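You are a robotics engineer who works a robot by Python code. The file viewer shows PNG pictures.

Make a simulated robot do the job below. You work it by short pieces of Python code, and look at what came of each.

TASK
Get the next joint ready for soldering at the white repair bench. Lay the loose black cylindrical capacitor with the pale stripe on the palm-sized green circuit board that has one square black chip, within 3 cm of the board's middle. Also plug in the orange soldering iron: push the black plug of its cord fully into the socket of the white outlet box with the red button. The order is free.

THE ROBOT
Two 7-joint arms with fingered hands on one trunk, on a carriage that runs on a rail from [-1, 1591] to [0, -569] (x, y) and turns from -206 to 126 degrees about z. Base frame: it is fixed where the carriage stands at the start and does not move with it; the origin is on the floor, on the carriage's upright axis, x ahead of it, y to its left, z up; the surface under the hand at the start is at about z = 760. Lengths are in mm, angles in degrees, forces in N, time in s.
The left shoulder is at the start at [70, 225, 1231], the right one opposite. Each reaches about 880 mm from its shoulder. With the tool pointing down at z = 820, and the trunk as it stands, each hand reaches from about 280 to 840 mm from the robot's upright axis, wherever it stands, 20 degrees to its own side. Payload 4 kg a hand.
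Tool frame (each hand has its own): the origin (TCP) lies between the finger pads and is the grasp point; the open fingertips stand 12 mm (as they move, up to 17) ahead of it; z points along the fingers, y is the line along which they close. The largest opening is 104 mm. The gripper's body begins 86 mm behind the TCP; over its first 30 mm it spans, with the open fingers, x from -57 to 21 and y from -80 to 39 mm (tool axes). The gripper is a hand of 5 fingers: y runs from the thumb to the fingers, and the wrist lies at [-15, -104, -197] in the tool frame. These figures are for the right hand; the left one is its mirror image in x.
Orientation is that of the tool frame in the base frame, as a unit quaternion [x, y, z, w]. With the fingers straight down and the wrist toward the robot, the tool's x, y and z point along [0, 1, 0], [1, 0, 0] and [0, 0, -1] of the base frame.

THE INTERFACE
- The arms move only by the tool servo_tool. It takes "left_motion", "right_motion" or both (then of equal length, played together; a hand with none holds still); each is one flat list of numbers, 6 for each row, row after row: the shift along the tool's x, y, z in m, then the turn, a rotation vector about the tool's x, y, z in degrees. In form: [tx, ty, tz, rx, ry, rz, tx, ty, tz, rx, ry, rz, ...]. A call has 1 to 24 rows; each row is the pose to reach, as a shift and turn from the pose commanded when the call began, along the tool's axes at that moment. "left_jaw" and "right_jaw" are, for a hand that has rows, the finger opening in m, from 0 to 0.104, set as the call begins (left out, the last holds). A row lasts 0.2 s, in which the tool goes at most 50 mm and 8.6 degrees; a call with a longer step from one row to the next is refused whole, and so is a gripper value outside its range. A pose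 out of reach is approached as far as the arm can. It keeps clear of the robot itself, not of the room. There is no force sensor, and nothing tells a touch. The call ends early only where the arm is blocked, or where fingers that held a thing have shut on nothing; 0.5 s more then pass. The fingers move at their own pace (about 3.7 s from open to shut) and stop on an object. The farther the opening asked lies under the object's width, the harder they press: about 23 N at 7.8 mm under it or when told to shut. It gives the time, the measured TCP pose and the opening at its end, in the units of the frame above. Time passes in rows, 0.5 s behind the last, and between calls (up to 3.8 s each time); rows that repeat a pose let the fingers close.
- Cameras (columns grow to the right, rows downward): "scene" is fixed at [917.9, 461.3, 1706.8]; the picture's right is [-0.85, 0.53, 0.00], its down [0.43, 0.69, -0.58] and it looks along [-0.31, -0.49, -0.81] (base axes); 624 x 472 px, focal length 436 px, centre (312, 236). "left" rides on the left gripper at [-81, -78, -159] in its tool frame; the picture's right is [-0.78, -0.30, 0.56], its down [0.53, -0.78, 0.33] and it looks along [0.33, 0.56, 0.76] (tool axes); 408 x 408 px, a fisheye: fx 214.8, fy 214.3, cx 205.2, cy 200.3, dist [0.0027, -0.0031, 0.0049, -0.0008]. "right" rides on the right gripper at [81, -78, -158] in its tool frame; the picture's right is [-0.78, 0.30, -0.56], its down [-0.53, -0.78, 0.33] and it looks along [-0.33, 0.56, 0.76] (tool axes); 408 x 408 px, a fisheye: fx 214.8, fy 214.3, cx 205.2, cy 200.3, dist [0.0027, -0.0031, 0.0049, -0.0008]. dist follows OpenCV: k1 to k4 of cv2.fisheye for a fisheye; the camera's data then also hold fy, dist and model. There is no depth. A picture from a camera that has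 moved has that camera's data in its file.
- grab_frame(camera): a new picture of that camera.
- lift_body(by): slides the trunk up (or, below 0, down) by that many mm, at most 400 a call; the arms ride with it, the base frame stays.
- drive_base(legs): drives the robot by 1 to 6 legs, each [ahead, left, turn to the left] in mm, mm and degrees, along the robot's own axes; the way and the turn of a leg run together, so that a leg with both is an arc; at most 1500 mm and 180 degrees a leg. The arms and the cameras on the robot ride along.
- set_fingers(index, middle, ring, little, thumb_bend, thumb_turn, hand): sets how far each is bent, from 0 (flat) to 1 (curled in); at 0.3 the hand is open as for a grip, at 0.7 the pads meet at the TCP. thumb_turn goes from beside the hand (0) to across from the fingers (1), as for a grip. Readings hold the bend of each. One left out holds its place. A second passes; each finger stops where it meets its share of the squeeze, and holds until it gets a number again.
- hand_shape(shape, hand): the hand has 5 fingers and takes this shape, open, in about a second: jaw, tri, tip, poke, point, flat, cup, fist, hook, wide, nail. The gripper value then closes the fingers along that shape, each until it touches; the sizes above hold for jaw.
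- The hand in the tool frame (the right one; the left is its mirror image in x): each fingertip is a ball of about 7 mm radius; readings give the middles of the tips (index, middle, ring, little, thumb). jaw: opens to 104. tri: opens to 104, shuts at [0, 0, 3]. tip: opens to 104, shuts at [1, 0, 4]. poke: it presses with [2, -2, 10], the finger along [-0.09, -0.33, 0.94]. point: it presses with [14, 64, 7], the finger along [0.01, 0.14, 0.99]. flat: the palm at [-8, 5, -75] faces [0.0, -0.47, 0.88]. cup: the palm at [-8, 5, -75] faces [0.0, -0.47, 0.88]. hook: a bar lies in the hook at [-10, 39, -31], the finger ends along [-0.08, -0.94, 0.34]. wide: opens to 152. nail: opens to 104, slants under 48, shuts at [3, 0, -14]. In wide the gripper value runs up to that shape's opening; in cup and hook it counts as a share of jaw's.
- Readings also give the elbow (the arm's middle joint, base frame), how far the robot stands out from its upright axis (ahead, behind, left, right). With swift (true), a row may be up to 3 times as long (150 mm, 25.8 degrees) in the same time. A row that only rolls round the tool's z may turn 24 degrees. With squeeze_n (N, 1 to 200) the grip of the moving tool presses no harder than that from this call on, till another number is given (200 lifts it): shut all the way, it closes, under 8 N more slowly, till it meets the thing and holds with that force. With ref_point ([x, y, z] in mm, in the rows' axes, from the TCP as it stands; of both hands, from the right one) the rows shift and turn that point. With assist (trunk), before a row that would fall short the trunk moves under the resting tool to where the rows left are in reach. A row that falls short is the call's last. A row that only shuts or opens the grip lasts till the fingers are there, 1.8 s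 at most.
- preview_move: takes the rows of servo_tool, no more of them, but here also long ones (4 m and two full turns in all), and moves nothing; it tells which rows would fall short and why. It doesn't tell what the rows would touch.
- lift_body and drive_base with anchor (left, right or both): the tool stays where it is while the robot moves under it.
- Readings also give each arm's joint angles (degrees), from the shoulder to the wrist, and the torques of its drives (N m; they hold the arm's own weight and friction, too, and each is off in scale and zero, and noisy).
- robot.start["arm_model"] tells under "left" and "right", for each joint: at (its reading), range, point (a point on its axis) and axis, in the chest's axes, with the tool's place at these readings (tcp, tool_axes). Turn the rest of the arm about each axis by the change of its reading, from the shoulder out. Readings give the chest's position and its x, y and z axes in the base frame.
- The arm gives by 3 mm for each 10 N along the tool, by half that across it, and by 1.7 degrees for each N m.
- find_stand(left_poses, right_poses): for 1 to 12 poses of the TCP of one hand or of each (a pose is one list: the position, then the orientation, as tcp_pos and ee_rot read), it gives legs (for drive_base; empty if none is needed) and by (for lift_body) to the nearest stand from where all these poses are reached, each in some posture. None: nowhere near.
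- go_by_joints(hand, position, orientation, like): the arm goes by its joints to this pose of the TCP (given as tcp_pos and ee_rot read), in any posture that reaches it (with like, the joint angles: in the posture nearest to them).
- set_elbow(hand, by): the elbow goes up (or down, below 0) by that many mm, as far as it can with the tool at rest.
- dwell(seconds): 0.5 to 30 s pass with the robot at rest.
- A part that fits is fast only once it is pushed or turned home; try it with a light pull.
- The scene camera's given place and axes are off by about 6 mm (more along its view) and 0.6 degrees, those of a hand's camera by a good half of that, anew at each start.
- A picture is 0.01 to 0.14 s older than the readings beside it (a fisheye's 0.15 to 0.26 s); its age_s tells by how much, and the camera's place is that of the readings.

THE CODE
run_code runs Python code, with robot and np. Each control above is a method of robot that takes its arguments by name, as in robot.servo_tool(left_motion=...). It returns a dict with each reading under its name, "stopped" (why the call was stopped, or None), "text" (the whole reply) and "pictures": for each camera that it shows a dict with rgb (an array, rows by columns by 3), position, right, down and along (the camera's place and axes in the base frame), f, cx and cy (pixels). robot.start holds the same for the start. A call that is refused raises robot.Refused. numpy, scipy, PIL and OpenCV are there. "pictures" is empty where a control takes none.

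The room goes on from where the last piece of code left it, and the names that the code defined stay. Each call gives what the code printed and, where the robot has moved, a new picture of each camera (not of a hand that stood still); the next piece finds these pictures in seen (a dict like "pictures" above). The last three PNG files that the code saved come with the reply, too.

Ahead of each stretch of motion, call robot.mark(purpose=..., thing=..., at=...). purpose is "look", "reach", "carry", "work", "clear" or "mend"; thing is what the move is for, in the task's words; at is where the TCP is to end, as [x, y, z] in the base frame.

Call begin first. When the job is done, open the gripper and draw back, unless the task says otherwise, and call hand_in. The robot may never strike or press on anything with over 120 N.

Request:
begin()

```text
The code runs in /workdir/runs/start0.
clock: 0.0
left_tcp_pos: [509.9, 160.5, 1092.0]
left_ee_rot: [0.708, 0.706, 0.0, 0.0]
left_gripper_width: 103.7
left_shape: jaw
left_bend: [0.3, 0.3, 0.3, 0.3, 0.3, 0.97]
left_fingertips: [[-5.8, 57.7, 3.3], [10.7, 59.0, 3.9], [28.1, 59.6, 0.6], [43.3, 57.4, -18.6], [-0.1, -59.3, 2.0]]
left_joint angles: [86.6, 50.1, -74.6, 124.4, -119.9, 90.4, -109.2]
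left_joint torques: [16.22, 0.76, 6.61, -0.7, -0.86, -0.21, 0.08]
left_elbow: [303.7, 471.4, 1222.6]
right_tcp_pos: [475.0, -294.6, 1071.9]
right_ee_rot: [0.707, 0.707, -0.001, 0.0]
right_gripper_width: 103.8
right_shape: jaw
right_bend: [0.3, 0.3, 0.3, 0.3, 0.3, 0.97]
right_fingertips: [[6.4, 58.0, 2.7], [-11.7, 58.7, 3.8], [-27.6, 59.6, 0.1], [-43.8, 56.9, -18.2], [0.6, -59.4, 1.9]]
right_joint angles: [53.1, 71.8, -40.4, 130.3, -118.5, 84.5, -129.5]
right_joint torques: [8.78, 6.0, 6.83, 0.01, -0.67, -0.47, -0.03]
right_elbow: [174.2, -542.7, 1172.3]
trunk travel left (down, up): [-726.0, 214.0]
robot x, y, heading: [-0.6, 0.5, 0.2]
stands out: [586.0, 228.0, 1811.0, 789.0]
chest position: [-0.4, 0.5, 1230.9]
chest axes: [[1.0, 0.0, 0.0], [0.0, 1.0, 0.0], [0.0, 0.0, 1.0]]
at 0 s; pictures: scene, right, left
```

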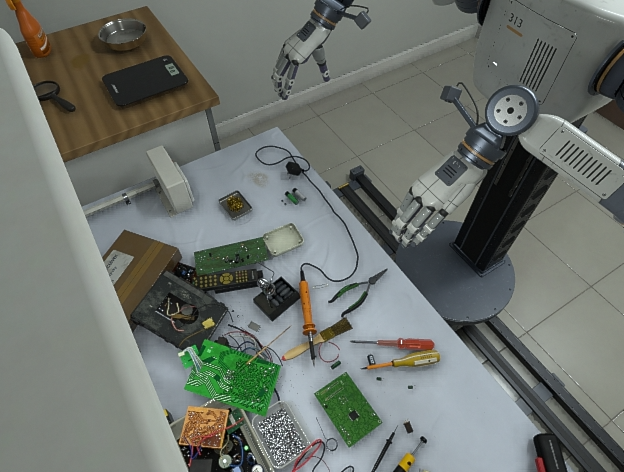

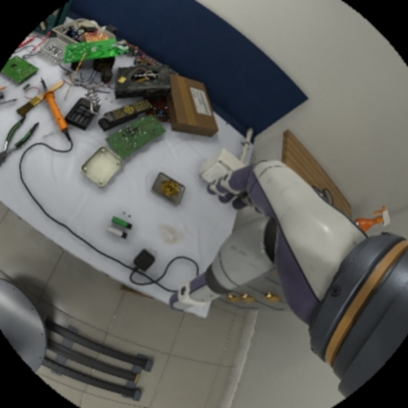

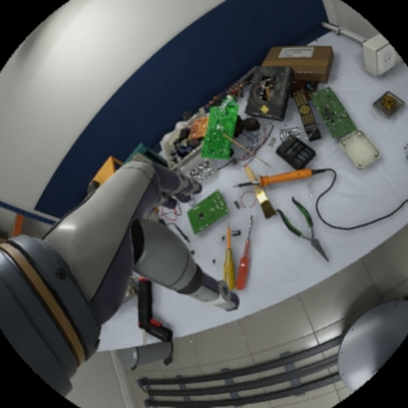

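```python
from PIL import Image
import cv2, json
S=robot.start
print(S.keys())
for k,p in S['pictures'].items():
    print(k,{a:b for a,b in p.items() if a!='rgb'})
print(S['arm_model'])
def crop(p,box,s,name):
    im=Image.fromarray(np.asarray(p['rgb']).astype(np.uint8)).crop(box)
    im=im.resize((int(im.width*s),int(im.height*s)),Image.BICUBIC); im.save(name)
sc=S['pictures']['scene']
crop(sc,(0,0,624,472),2.3,'a.png')
crop(sc,(130,110,340,260),6,'b.png')
crop(sc,(280,300,480,472),6,'c.png')
```

```text
dict_keys(['stopped', 'text', 'clock', 'left_tcp_pos', 'left_ee_rot', 'left_gripper_width', 'left_shape', 'left_bend', 'left_fingertips', 'left_joint angles', 'left_joint torques', 'left_elbow', 'right_tcp_pos', 'right_ee_rot', 'right_gripper_width', 'right_shape', 'right_bend', 'right_fingertips', 'right_joint angles', 'right_joint torques', 'right_elbow', 'trunk travel left (down, up)', 'robot x, y, heading', 'stands out', 'chest position', 'chest axes', 'pictures', 'arm_model'])
scene {'position': array([ 917.9,  461.3, 1706.8]), 'right': array([-0.849 ,  0.5285,  0.    ]), 'down': array([ 0.4298,  0.6905, -0.5818]), 'along': array([-0.3074, -0.4939, -0.8133]), 'f': 436.1, 'cx': 312.0, 'cy': 236.0, 'age_s': 0.095}
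right {'position': array([ 395.3, -212.8, 1231.2]), 'right': array([ 0.2969, -0.7753,  0.5575]), 'down': array([-0.7771, -0.5354, -0.3308]), 'along': array([ 0.5549, -0.3351, -0.7615]), 'f': 214.8, 'cx': 205.2, 'cy': 200.3, 'fy': 214.3, 'dist': array([ 0.0027, -0.0031,  0.0049, -0.0008]), 'model': 'fisheye', 'age_s': 0.206}
left {'position': array([ 430.6,   81. , 1252.2]), 'right': array([-0.2956, -0.7773, -0.5554]), 'down': array([-0.7777,  0.5335, -0.3327]), 'along': array([ 0.5548,  0.3336, -0.7621]), 'f': 214.8, 'cx': 205.2, 'cy': 200.3, 'fy': 214.3, 'dist': array([ 0.0027, -0.0031,  0.0049, -0.0008]), 'model': 'fisheye', 'age_s': 0.2}
{'left': {'at': [86.64, 50.06, -74.64, 124.4, -119.95, 90.37, -109.23], 'range': [[-66.0, 170.0], [-23.0, 147.0], [-147.0, 147.0], [2.0, 144.0], [-164.0, 164.0], [-115.0, 115.0], [-172.0, 172.0]], 'point': [[70.0, 155.0, 0.0], [70.0, 225.0, 0.0], [135.3, 303.2, -3.8], [302.9, 473.3, -8.3], [348.6, 382.3, 14.4], [405.1, 176.9, 58.7], [438.2, 176.9, 14.8]], 'axis': [[0.0, -1.0, 0.0], [0.0585, 0.0, 0.9983], [-0.6408, -0.7668, 0.0376], [0.1463, -0.17, -0.9745], [-0.2597, 0.944, -0.2037], [0.754, 0.33, 0.5679], [-0.6016, 0.0, 0.7988]], 'slides': [False, False, False, False, False, False, False], 'tcp': [509.5, 161.9, -138.6], 'tool_axes': [[-0.0005, 1.0, -0.0004], [1.0, 0.0005, -0.0002], [-0.0002, -0.0004, -1.0]]}, 'right': {'at': [53.08, 71.82, -40.36, 130.29, -118.48, 84.49, -129.47], 'range': [[-66.0, 170.0], [-23.0, 147.0], [-147.0, 147.0], [2.0, 144.0], [-164.0, 164.0], [-115.0, 115.0], [-172.0, 172.0]], 'point': [[70.0, -155.0, 0.0], [70.0, -225.0, 0.0], [95.4, -321.9, -19.1], [173.8, -544.0, -58.9], [247.5, -477.2, -27.6], [370.0, -309.9, 38.6], [403.1, -309.9, -5.3]], 'axis': [[0.0, -1.0, 0.0], [-0.6007, 0.0, -0.7995], [0.2495, -0.9501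, -0.1875], [-0.1898, -0.2378, 0.9526], [0.563, 0.7685, 0.3041], [-0.6166, 0.6355, -0.4647], [0.6019, 0.0, -0.7986]], 'slides': [False, False, False, False, False, False, False], 'tcp': [474.5, -295.0, -158.6], 'tool_axes': [[-0.0001, 1.0, -0.0001], [1.0, 0.0001, 0.0001], [0.0001, -0.0001, -1.0]]}}
at 0 s; pictures: a.png, b.png, c.png
```

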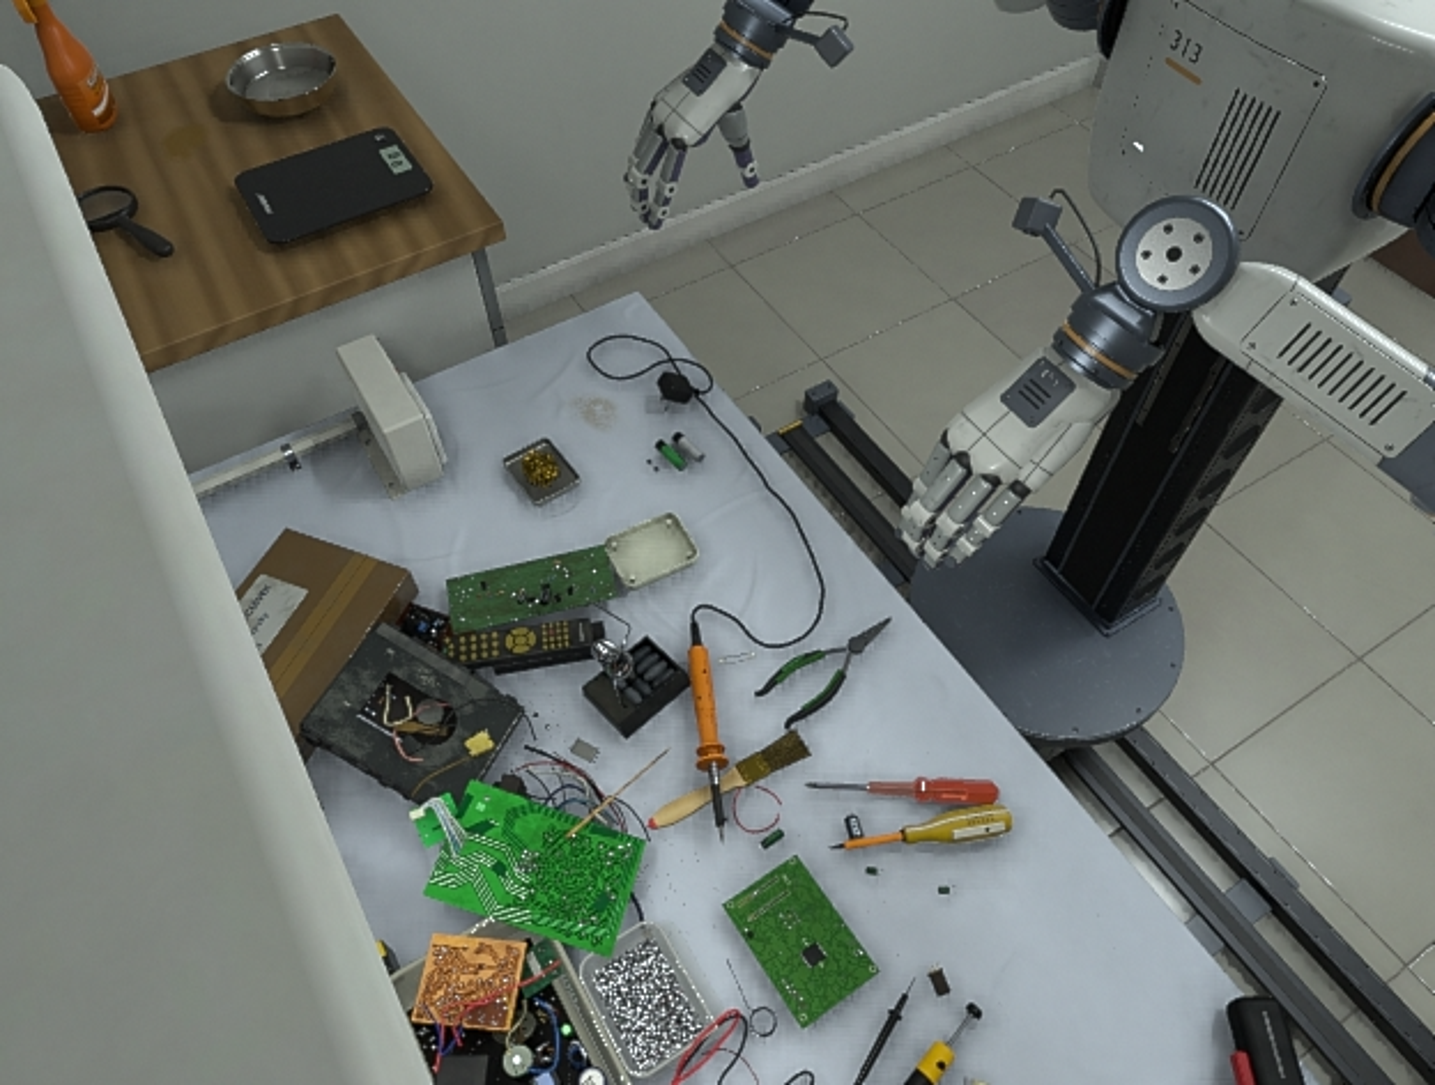

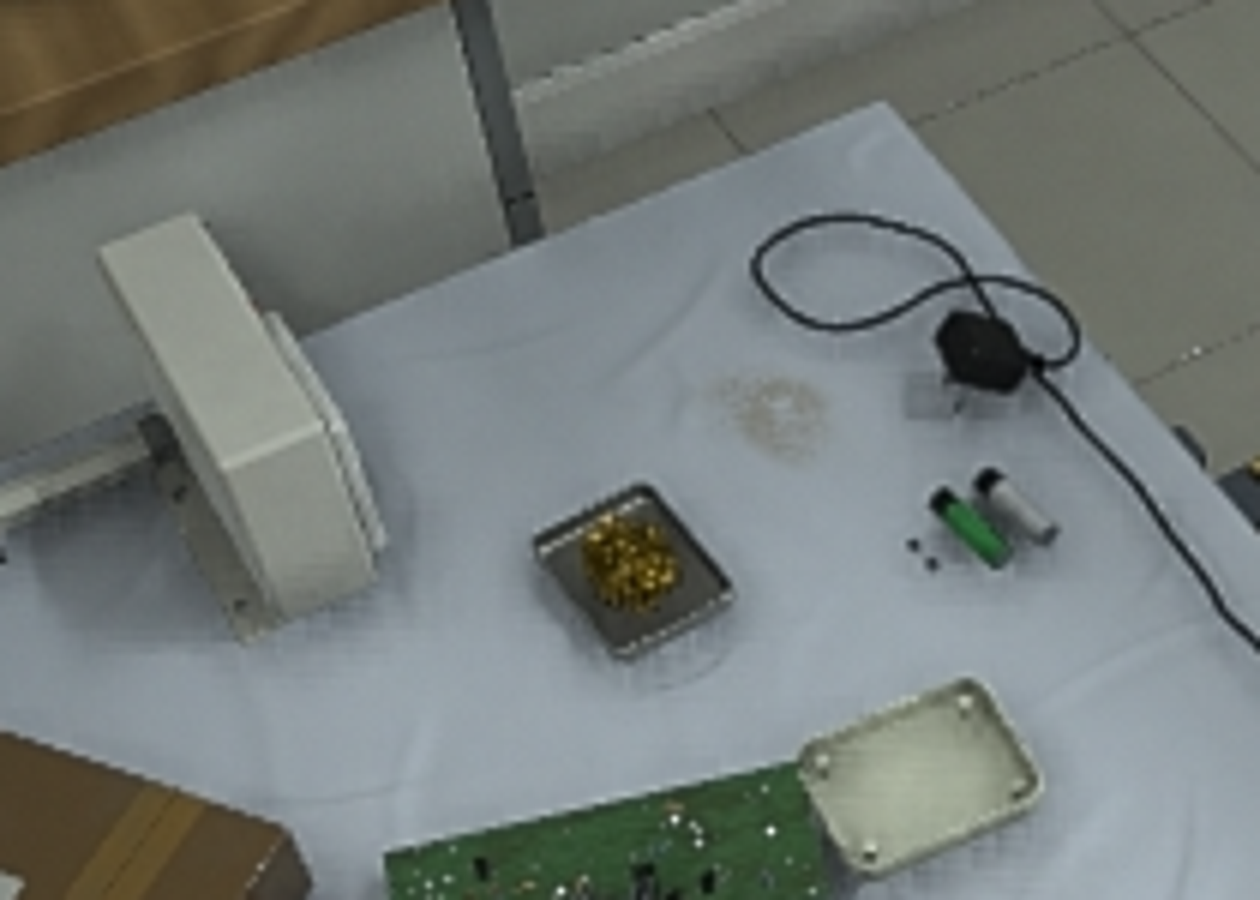

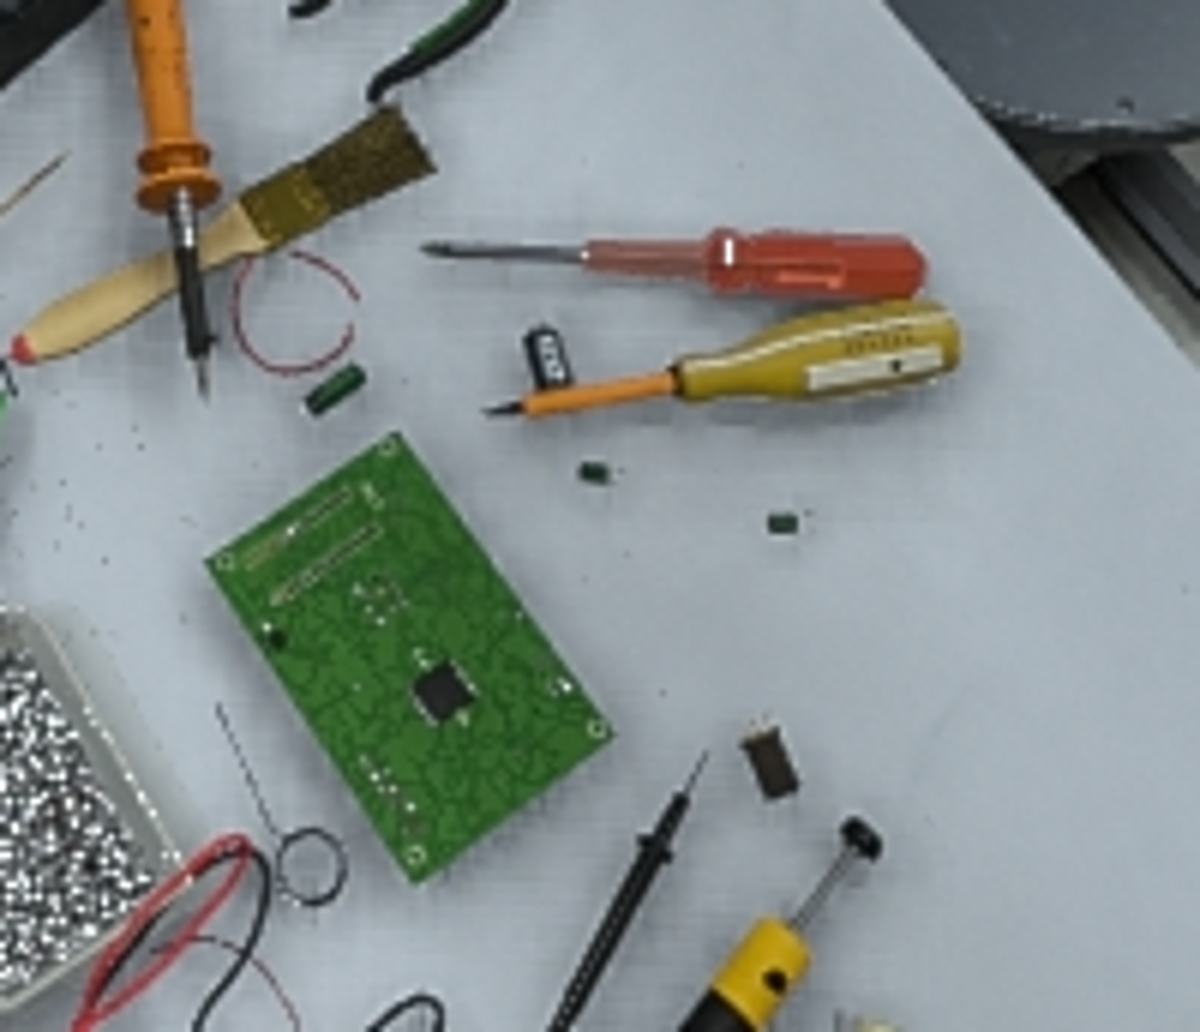

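```python
from scipy.spatial.transform import Rotation as Rot
from scipy.optimize import least_squares
np.set_printoptions(precision=2,suppress=True)
def ray(p,u,v):
    if p.get('model')=='fisheye':
        x=(u-p['cx'])/p['f']; y=(v-p['cy'])/p['fy']; td=np.hypot(x,y); t=td; k=p['dist']
        for _ in range(20): t=td/(1+k[0]*t**2+k[1]*t**4+k[2]*t**6+k[3]*t**8)
        d=np.array([x/td*np.sin(t),y/td*np.sin(t),np.cos(t)])
    else:
        d=np.array([(u-p['cx'])/p['f'],(v-p['cy'])/p['f'],1.])
    w=d[0]*np.array(p['right'])+d[1]*np.array(p['down'])+d[2]*np.array(p['along'])
    return w/np.linalg.norm(w)
def onz(p,u,v,z):
    d=ray(p,u,v); o=np.array(p['position']); return o+d*(z-o[2])/d[2]
def proj(p,P):
    P=np.asarray(P,float); q=P-np.array(p['position'])
    x=q@np.array(p['right']);y=q@np.array(p['down']);z=q@np.array(p['along'])
    if p.get('model')=='fisheye':
        r=np.hypot(x,y)+1e-9; t=np.arctan2(r,z);k=p['dist']; td=t*(1+k[0]*t**2+k[1]*t**4+k[2]*t**6+k[3]*t**8)
        return np.stack([p['cx']+p['f']*td*x/r,p['cy']+p['fy']*td*y/r],-1)
    return np.stack([p['cx']+p['f']*x/z,p['cy']+p['f']*y/z],-1)
def tri(obs):
    A=np.zeros((3,3));b=np.zeros(3)
    for p,u,v in obs:
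        d=ray(p,u,v);M=np.eye(3)-np.outer(d,d);A+=M;b+=M@np.array(p['position'])
    X=np.linalg.solve(A,b)
    return X,[np.round(proj(p,X)-[u,v],1) for p,u,v in obs]
def avg(cam,n=6):
    ps=[robot.grab_frame(camera=cam)['pictures'][cam] for _ in range(n)]
    p=dict(ps[-1]); p['rgb']=np.mean([q['rgb'].astype(np.float32) for q in ps],0); return p
def ortho(p,x0,x1,y0,y1,z,s,name,grid=10,gamma=1):
    # top view: up = +x, left = +y
    xs=x1-(np.arange(int((x1-x0)*s))+.5)/s; ys=y1-(np.arange(int((y1-y0)*s))+.5)/s
    X,Y=np.meshgrid(xs,ys,indexing='ij'); uv=proj(p,np.stack([X,Y,np.full_like(X,z)],-1)).astype(np.float32)-0.5
    im=cv2.remap(np.asarray(p['rgb'],np.float32),uv[...,0],uv[...,1],cv2.INTER_CUBIC)
    im=(255*(np.clip(im,0,255)/255)**gamma).astype(np.uint8)
    if grid:
        for x in range(int(np.ceil(x0/grid))*grid,int(x1),grid):
            r=int((x1-x)*s); cv2.line(im,(0,r),(12,r),(255,0,0),1); cv2.putText(im,str(x),(14,r+4),0,.4,(255,0,0),1)
            for y in range(int(np.ceil(y0/grid))*grid,int(y1),grid): cv2.circle(im,(int((y1-y)*s),r),1,(255,0,255),-1)
        for y in range(int(np.ceil(y0/grid))*grid,int(y1),grid):
            c=int((y1-y)*s); cv2.line(im,(c,0),(c,12),(255,0,0),1); cv2.putText(im,str(y),(c-14,24),0,.4,(255,0,0),1)
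    if name: Image.fromarray(im).save(name)
    return im
sc0=avg('scene');r0=avg('right');l0=avg('left')
crop(r0,(90,130,270,320),6,'a.png')
crop(l0,(170,150,320,310),7,'b.png')
crop(l0,(320,0,408,130),8,'c.png')
print('cap',onz(sc,371,360,766),'board',onz(sc,348.5,409.5,765),'plug',onz(sc,293,168,775))
```

```text
cap [629.48 244.   766.  ] board [730.88 303.59 765.  ] plug [ 482.77 -344.14  775.  ]
at 0 s; pictures: a.png, b.png, c.png
```

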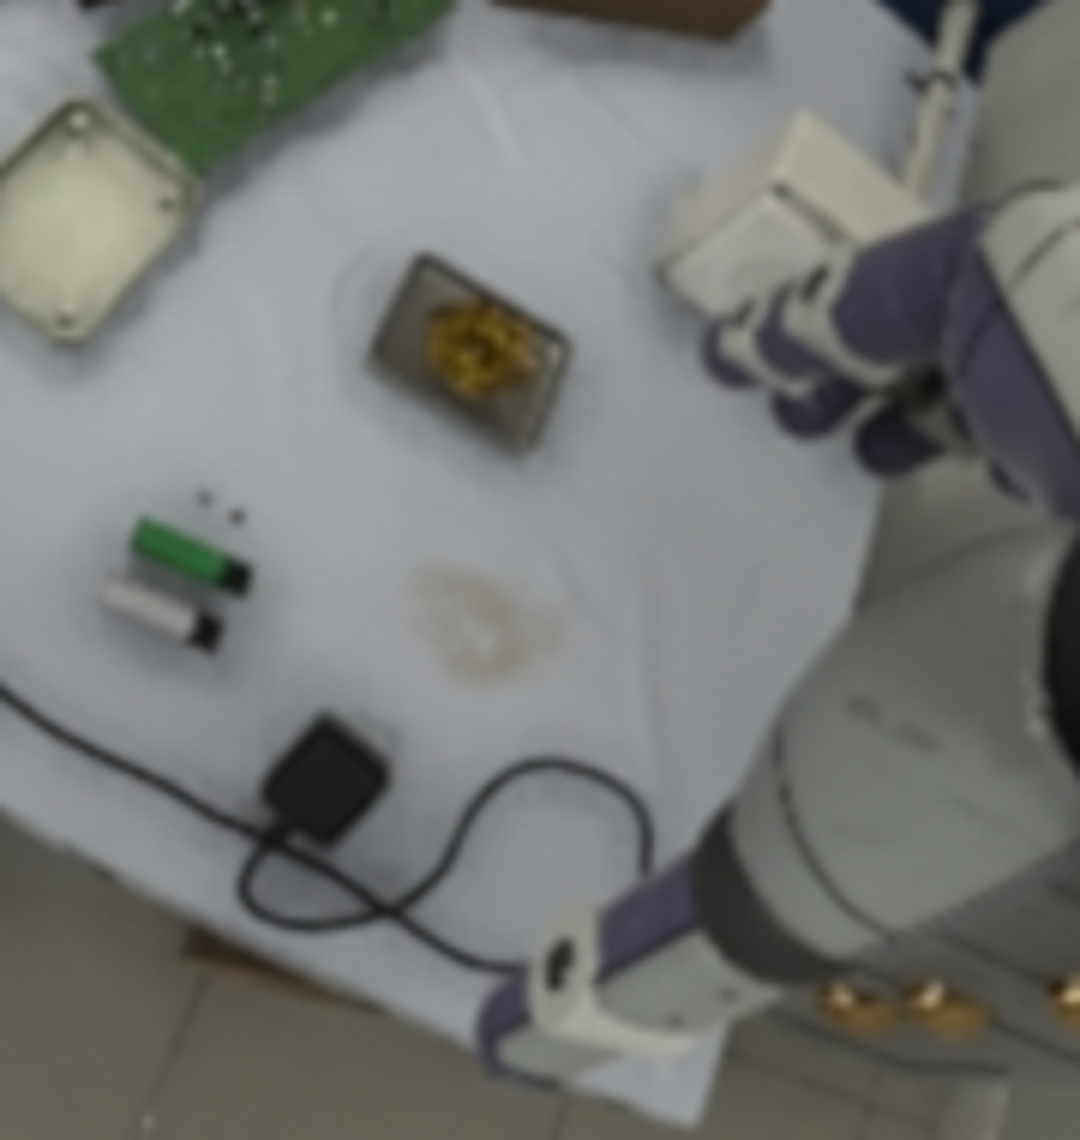

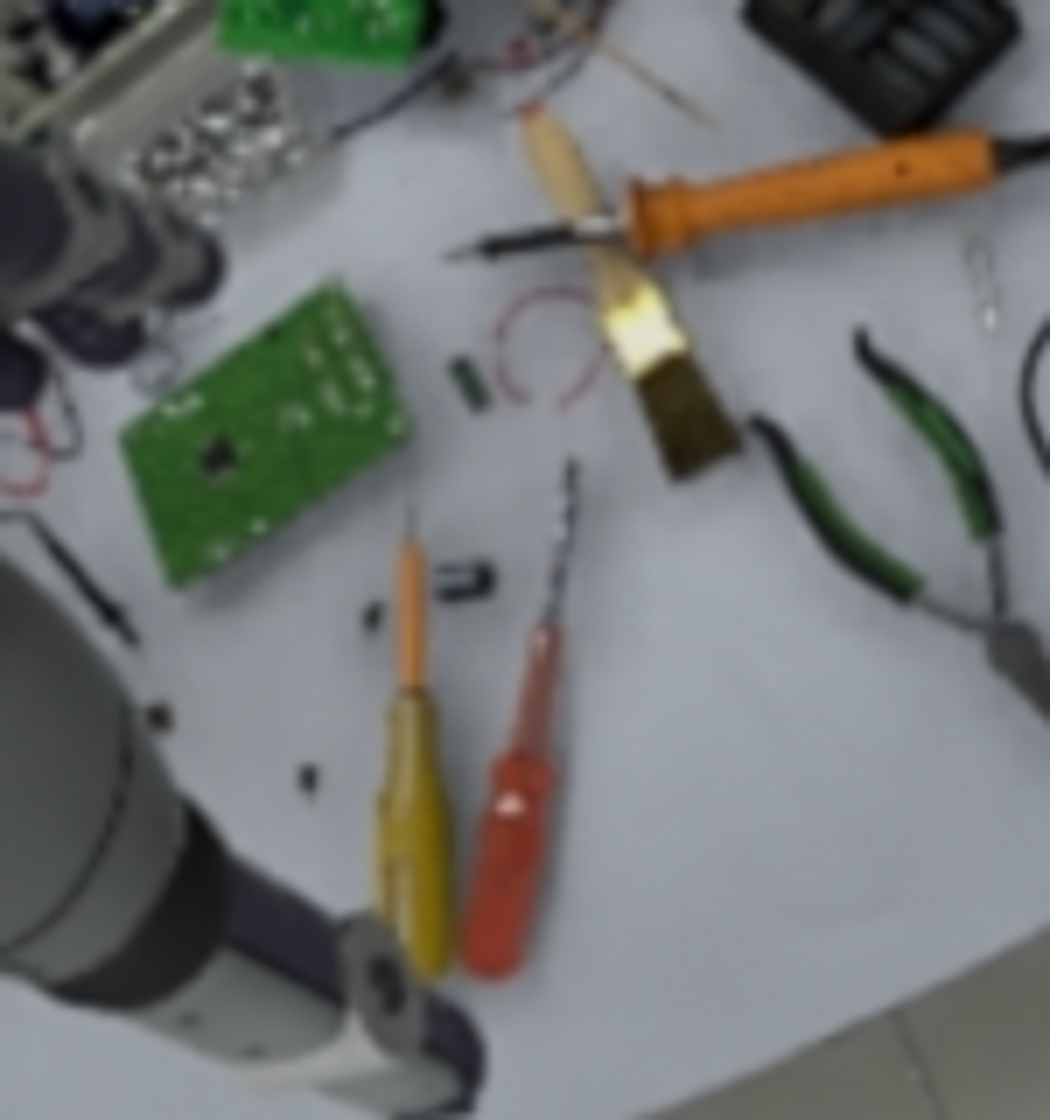

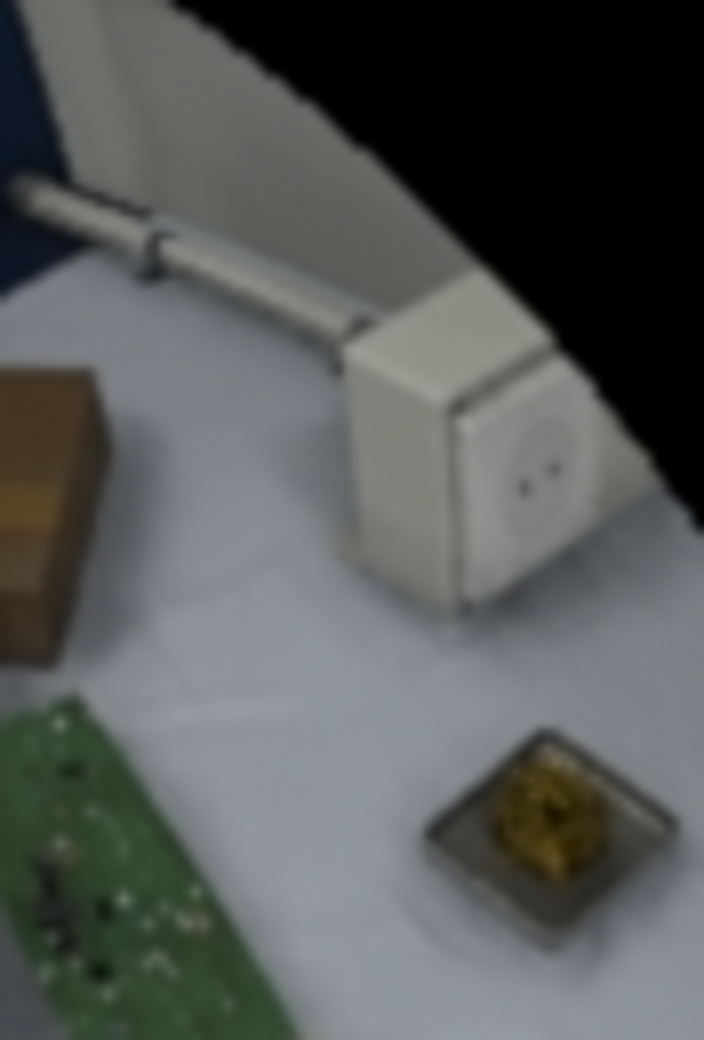

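```python
a=ortho(sc0,400,580,-440,-260,775,4,None,20,.6); b=ortho(r0,400,580,-440,-260,775,4,None,20,.6)
Image.fromarray(np.hstack([a,b])).save('a.png')
a=ortho(sc0,520,800,170,390,765,3.3,None,20,.8); b=ortho(l0,520,800,170,390,765,3.3,None,20,.8)
Image.fromarray(np.hstack([a,b])).save('b.png')
def cropg(p,box,s,name,g=.5):
    im=np.asarray(p['rgb'],np.float32)[box[1]:box[3],box[0]:box[2]]
    im=cv2.resize(im,None,fx=s,fy=s,interpolation=cv2.INTER_CUBIC)
    im=(255*(np.clip(im,0,255)/255)**g).astype(np.uint8)
    if name: Image.fromarray(im).save(name)
    return im
a=cropg(sc0,(272,148,316,192),16,None); b=cropg(r0,(122,238,166,282),16,None)
Image.fromarray(np.hstack([a,b])).save('c.png')
# board corners
f=lambda u,v:(280+u/6,300+v/6); g=lambda u,v:(170+u/7,150+v/7)
for s_,l_ in [((397,430),(414,432)),((205,560),(335,275)),((415,885),(118,438)),((617,737),(176,593)),((443,692),(217,457))]:
    print(tri([(sc0,*f(*s_)),(l0,*g(*l_))]))
f=lambda u,v:(130+u/6,110+v/6); g=lambda u,v:(90+u/6,130+v/6); h=lambda u,v:(320+u/8,v/8)
for s_,r_ in [((913,545),(236,516)),((932,564),(205,498)),((882,100),(695,1125)),((980,350),(325,780)),((822,765),(168,203)),((1021,787),(66,321))]:
    print(tri([(sc0,*f(*s_)),(r0,*g(*r_))]))
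print('box',tri([(sc0,*f(226,470)),(r0,*g(805,112)),(l0,*h(345,350))]))
print('box',tri([(sc0,*f(322,422)),(r0,*g(775,182)),(l0,*h(442,405))]))
```

```text
(array([696.45, 237.34, 782.12]), [array([-1.5, -0.6]), array([-0.6,  1.2])])
(array([777.79, 240.27, 782.36]), [array([-1.1, -0.6]), array([-0.4,  0.8])])
(array([774.68, 362.09, 778.05]), [array([-1.6, -0.6]), array([-0.5,  1. ])])
(array([693.13, 359.31, 778.27]), [array([-2.6, -0.8]), array([-0.8,  1.7])])
(array([734.4 , 318.18, 783.34]), [array([-2. , -0.8]), array([-0.7,  1.4])])
(array([ 572.49, -253.43,  773.05]), [array([-0.4, -0.2]), array([-0.5,  0.1])])
(array([ 571.26, -239.24,  773.38]), [array([-0.7, -0.3]), array([-0.8,  0.2])])
(array([ 434.65, -526.3 ,  777.41]), [array([0., 0.]), array([ 0.1, -0. ])])
(array([ 494.57, -321.57,  799.93]), [array([-0.2, -0.1]), array([-0.3,  0.1])])
(array([ 668.95, -164.11,  774.65]), [array([-0.4, -0.2]), array([-0.5,  0.1])])
(array([ 601.18, -142.47,  743.39]), [array([-6.7, -2.4]), array([-7.6,  1.5])])
box (array([ 837.74, -366.47,  873.78]), [array([-0.7,  0. ]), array([-0.1, -1.1]), array([1.3, 0.7])])
box (array([ 792.33, -367.82,  872.23]), [array([0. , 1.1]), array([ 0.8, -1.4]), array([1.7, 0.5])])
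at 0 s; pictures: a.png, b.png, c.png
```

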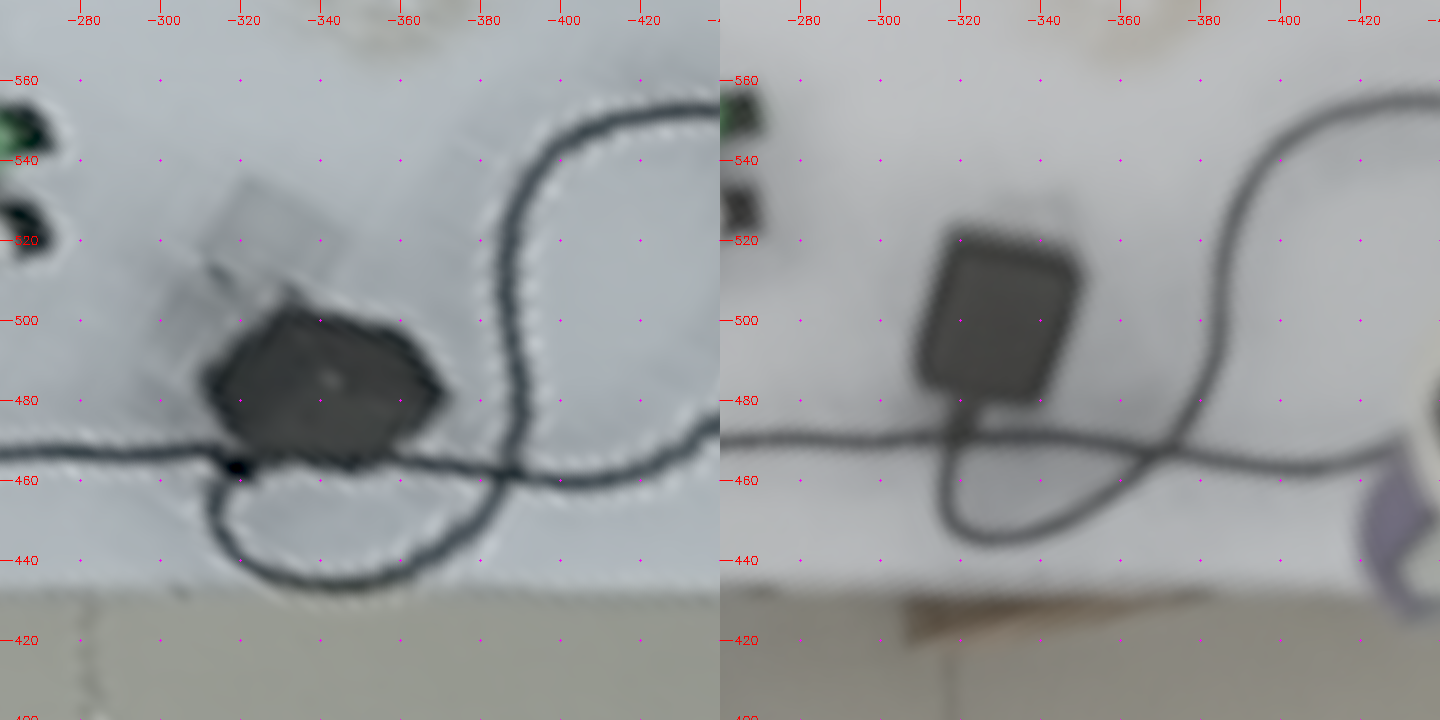

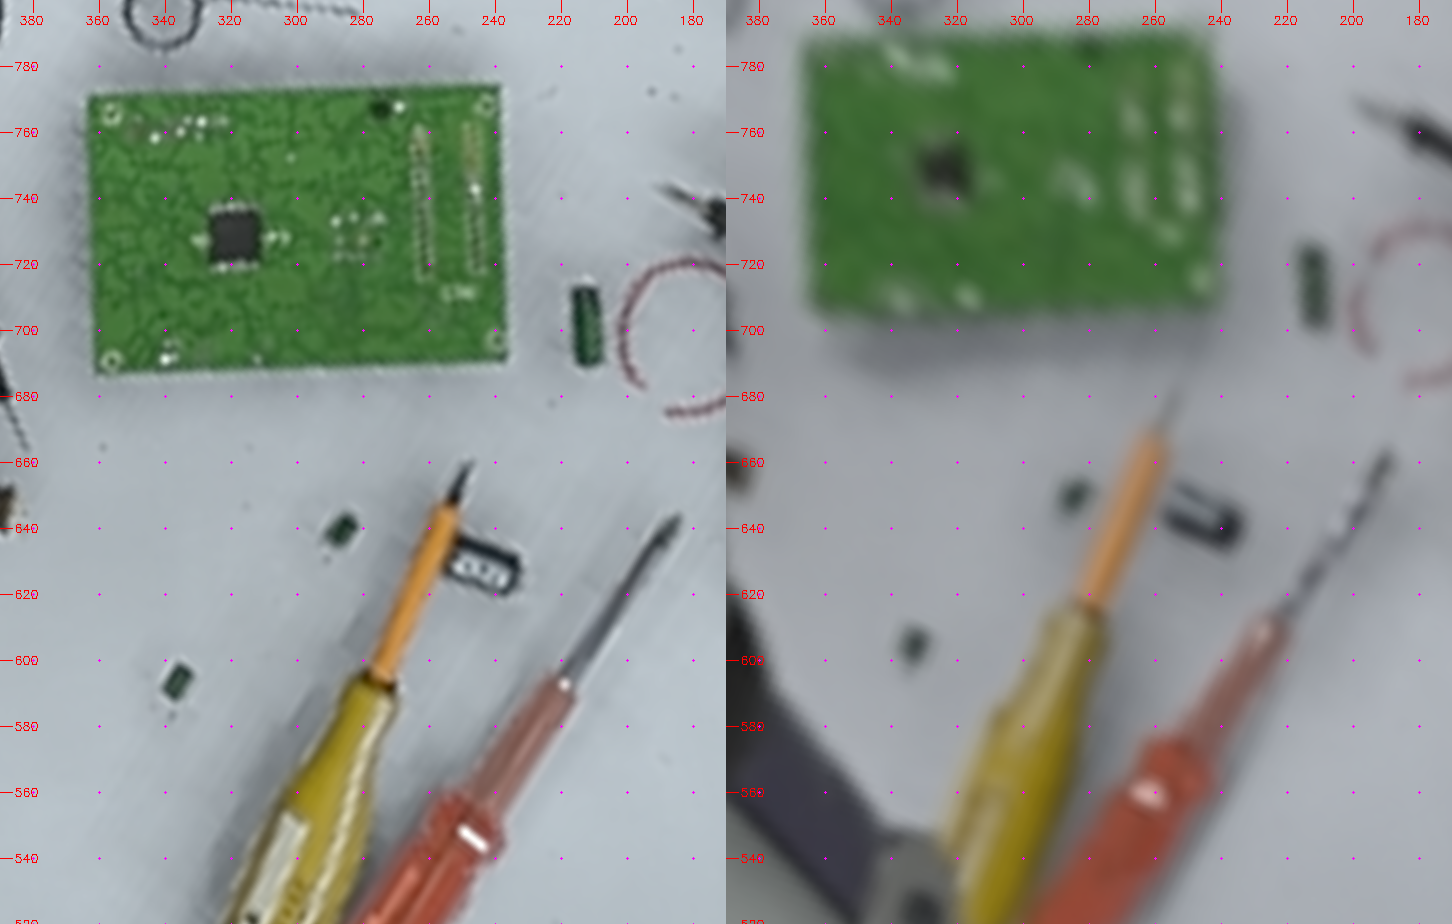

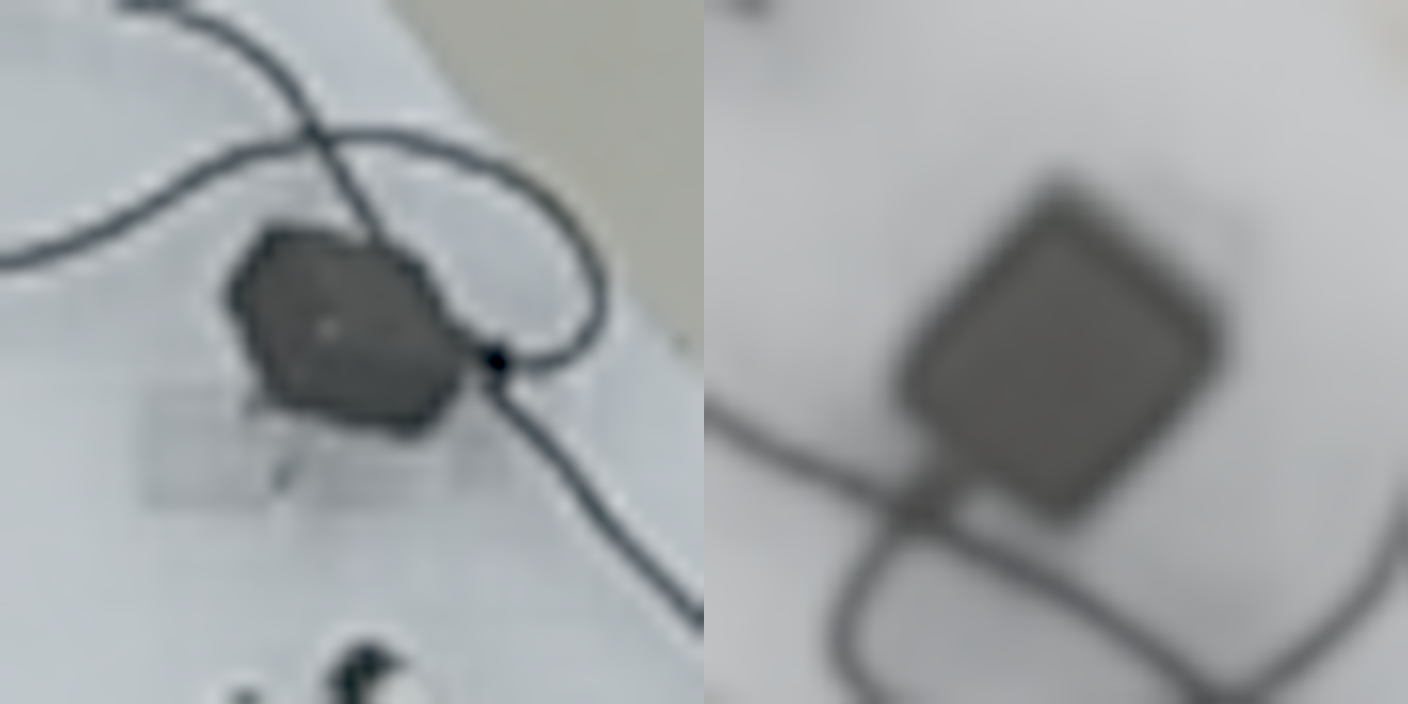

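```python
from scipy.spatial.transform import Slerp
DOWN=Rot.from_matrix(np.array([[0,1,0],[1,0,0],[0,0,-1.]]).T)
def Rz(a): return Rot.from_euler('z',a,degrees=True)
cmd={h:(np.array(S[h+'_tcp_pos'],float),Rot.from_quat(S[h+'_ee_rot'])) for h in('left','right')}
log=[]
def rows_for(h,poses):
    p0,R0=cmd[h]; out=[]
    for p,R in poses:
        out+=list(R0.inv().apply(np.asarray(p,float)-p0)/1000)+list((R0.inv()*R).as_rotvec(degrees=True))
    return [float(x) for x in out]
def line(h,p1,R1=None,step=35,astep=6,n=None,start=None):
    p0,R0=start or cmd[h]; R1=R0 if R1 is None else R1; p1=np.asarray(p1,float)
    d=np.linalg.norm(p1-p0); a=np.degrees((R0.inv()*R1).magnitude())
    n=n or max(1,int(np.ceil(1.3*max(d/step,a/astep))))
    t=np.arange(1,n+1)/n; s=0.5*t+0.5*(3*t**2-2*t**3)
    sl=Slerp([0,1],Rot.concatenate([R0,R1]))
    return [(p0+(p1-p0)*k,sl(min(k,1))) for k in s]
def show(r,h):
    for k in ['stopped','clock',h+'_tcp_pos',h+'_ee_rot',h+'_gripper_width',h+'_bend',h+'_fingertips',h+'_joint angles',h+'_joint torques',h+'_elbow','chest position']:
        print(k,np.asarray(r.get(k)).tolist())
def play(h,poses,jaw=None,quiet=False,**kw):
    a={h+'_motion':rows_for(h,poses)}
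    if jaw is not None: a[h+'_jaw']=jaw/1000
    r=robot.servo_tool(**a,**kw); cmd[h]=(np.asarray(poses[-1][0],float),poses[-1][1]); log.append((h,cmd[h],r))
    if not quiet: show(r,h); print('cmd',cmd[h][0],cmd[h][1].as_quat().round(4).tolist())
    if r['stopped']: print(r['text'])
    return r
def preview(h,poses):
    r=robot.preview_move(**{h+'_motion':rows_for(h,poses)}); print(r['text']); return r
Rc=Rz(-18)*DOWN
preview('left',[([637,243,860],Rc),([637,243,760],Rc),([736,300,790],Rc)])
robot.mark(purpose='reach',thing='black capacitor with the pale stripe',at=[637,243,765])
r=robot.hand_shape(shape='nail',hand='left'); show(r,'left')
r=play('left',line('left',[637,243,870],Rc),jaw=26)
l1=avg('left'); sc1=avg('scene'); rl1=r
crop(l1,(0,0,408,408),3,'a.png')
```

```text
left hand would fall short: row 3 (row 3: joint 7 at its end (1 is at the shoulder); short by 40.0 mm and 0.0 degrees; another posture of the arm reaches the last pose; with assist the robot looks for a place from which the rows are in reach)
left fingertips at the last pose, as now bent (base frame): [[788.0, 279.0, 788.0], [795.0, 294.0, 787.0], [801.0, 310.0, 791.0], [803.0, 325.0, 810.0], [679.0, 320.0, 789.0]]
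stopped None
clock 0.9
left_tcp_pos [509.8, 160.5, 1092.1]
left_ee_rot [0.707, 0.707, 0.0, 0.0]
left_gripper_width 103.3
left_bend [0.31, 0.9, 0.92, 0.92, 0.3, 0.97]
left_fingertips [[0.2, 59.0, 3.8], [8.6, -3.2, -42.6], [24.8, -8.4, -49.5], [35.3, -10.5, -55.7], [-0.1, -59.3, 2.0]]
left_joint angles [86.7, 50.1, -74.6, 124.4, -120.0, 90.4, -109.2]
left_joint torques [16.34, 0.73, 7.14, -0.64, -0.82, -0.18, 0.08]
left_elbow [303.7, 471.4, 1222.6]
chest position [-0.4, 0.5, 1230.9]
stopped None
clock 3.4
left_tcp_pos [636.0, 244.9, 870.0]
left_ee_rot [0.807, 0.59, -0.001, 0.001]
left_gripper_width 25.2
left_bend [0.71, 0.93, 0.95, 0.96, 0.5, 1.0]
left_fingertips [[-3.4, 20.5, -14.4], [8.7, -4.1, -47.2], [24.9, -6.7, -55.4], [37.0, -8.2, -61.4], [-1.9, -20.6, -14.9]]
left_joint angles [66.7, 49.8, -83.8, 88.0, -122.7, 44.2, -149.5]
left_joint torques [18.37, 3.88, 7.64, 1.24, -0.41, -0.55, 0.13]
left_elbow [286.8, 472.9, 1140.6]
chest position [-0.4, 0.7, 1230.9]
cmd [637. 243. 870.] [0.809, 0.5878, 0.0, 0.0]
at 3 s; pictures: scene, left, a.png
```

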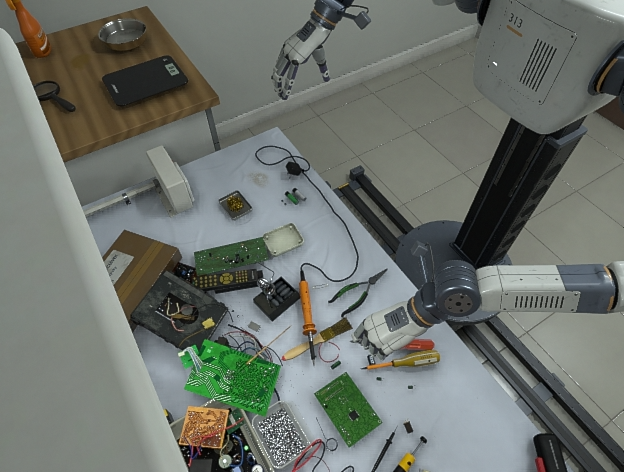

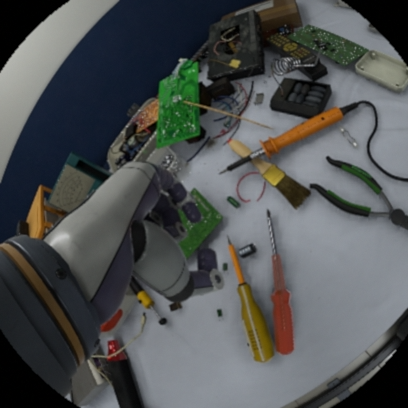

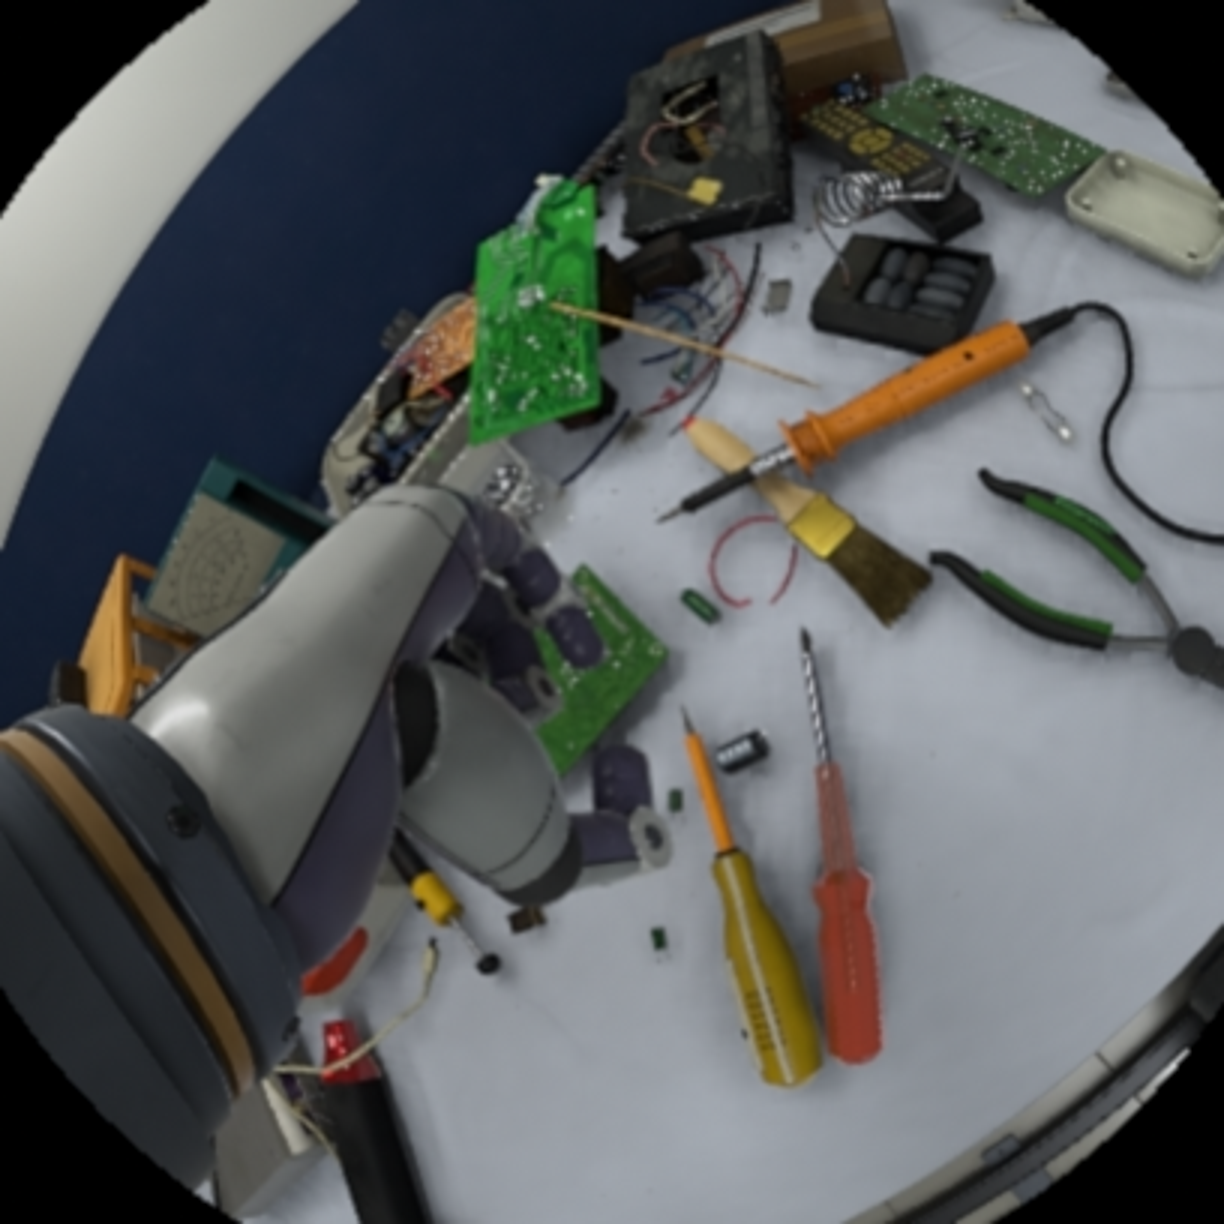

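```python
def patch(p,X,half=20,s=2):
    g=np.arange(-half*s,half*s+1)/s
    A,B=np.meshgrid(X[0]+g,X[1]+g,indexing='ij'); uv=proj(p,np.stack([A,B,np.full_like(A,X[2])],-1)).astype(np.float32)-0.5
    return cv2.remap(np.asarray(p['rgb'],np.float32),uv[...,0],uv[...,1],cv2.INTER_CUBIC)
a=ortho(sc1,520,800,80,390,770,2.3,None,20,.8); b=ortho(l0,520,800,80,390,770,2.3,None,20,.8); c=ortho(l1,520,800,80,390,770,2.3,None,20,.8)
Image.fromarray(np.vstack([np.hstack([a,b]),np.hstack([c,ortho(r0,520,800,80,390,770,2.3,None,20,.8)])])).save('a.png')
cropg(l1,(175,190,285,300),10,'b.png',.7)
def tipsW(r,h): return np.array(r[h+'_tcp_pos'])+Rot.from_quat(r[h+'_ee_rot']).apply(np.array(r[h+'_fingertips']))
print((proj(l1,tipsW(rl1,'left'))-[175,190])*10)
print({a:b for a,b in l1.items() if a!='rgb'})
```

```text
[[ 203.88  232.83]
 [ -87.18  453.87]
 [-301.32  556.29]
 [-454.81  624.25]
 [ 325.77  650.03]]
{'position': array([ 535.6,  192.8, 1030.1]), 'right': array([-0.52, -0.65, -0.55]), 'down': array([-0.58,  0.74, -0.33]), 'along': array([ 0.63,  0.15, -0.76]), 'f': 214.8, 'cx': 205.2, 'cy': 200.3, 'fy': 214.3, 'dist': array([ 0., -0.,  0., -0.]), 'model': 'fisheye', 'age_s': 0.221}
at 3 s; pictures: a.png, b.png
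```

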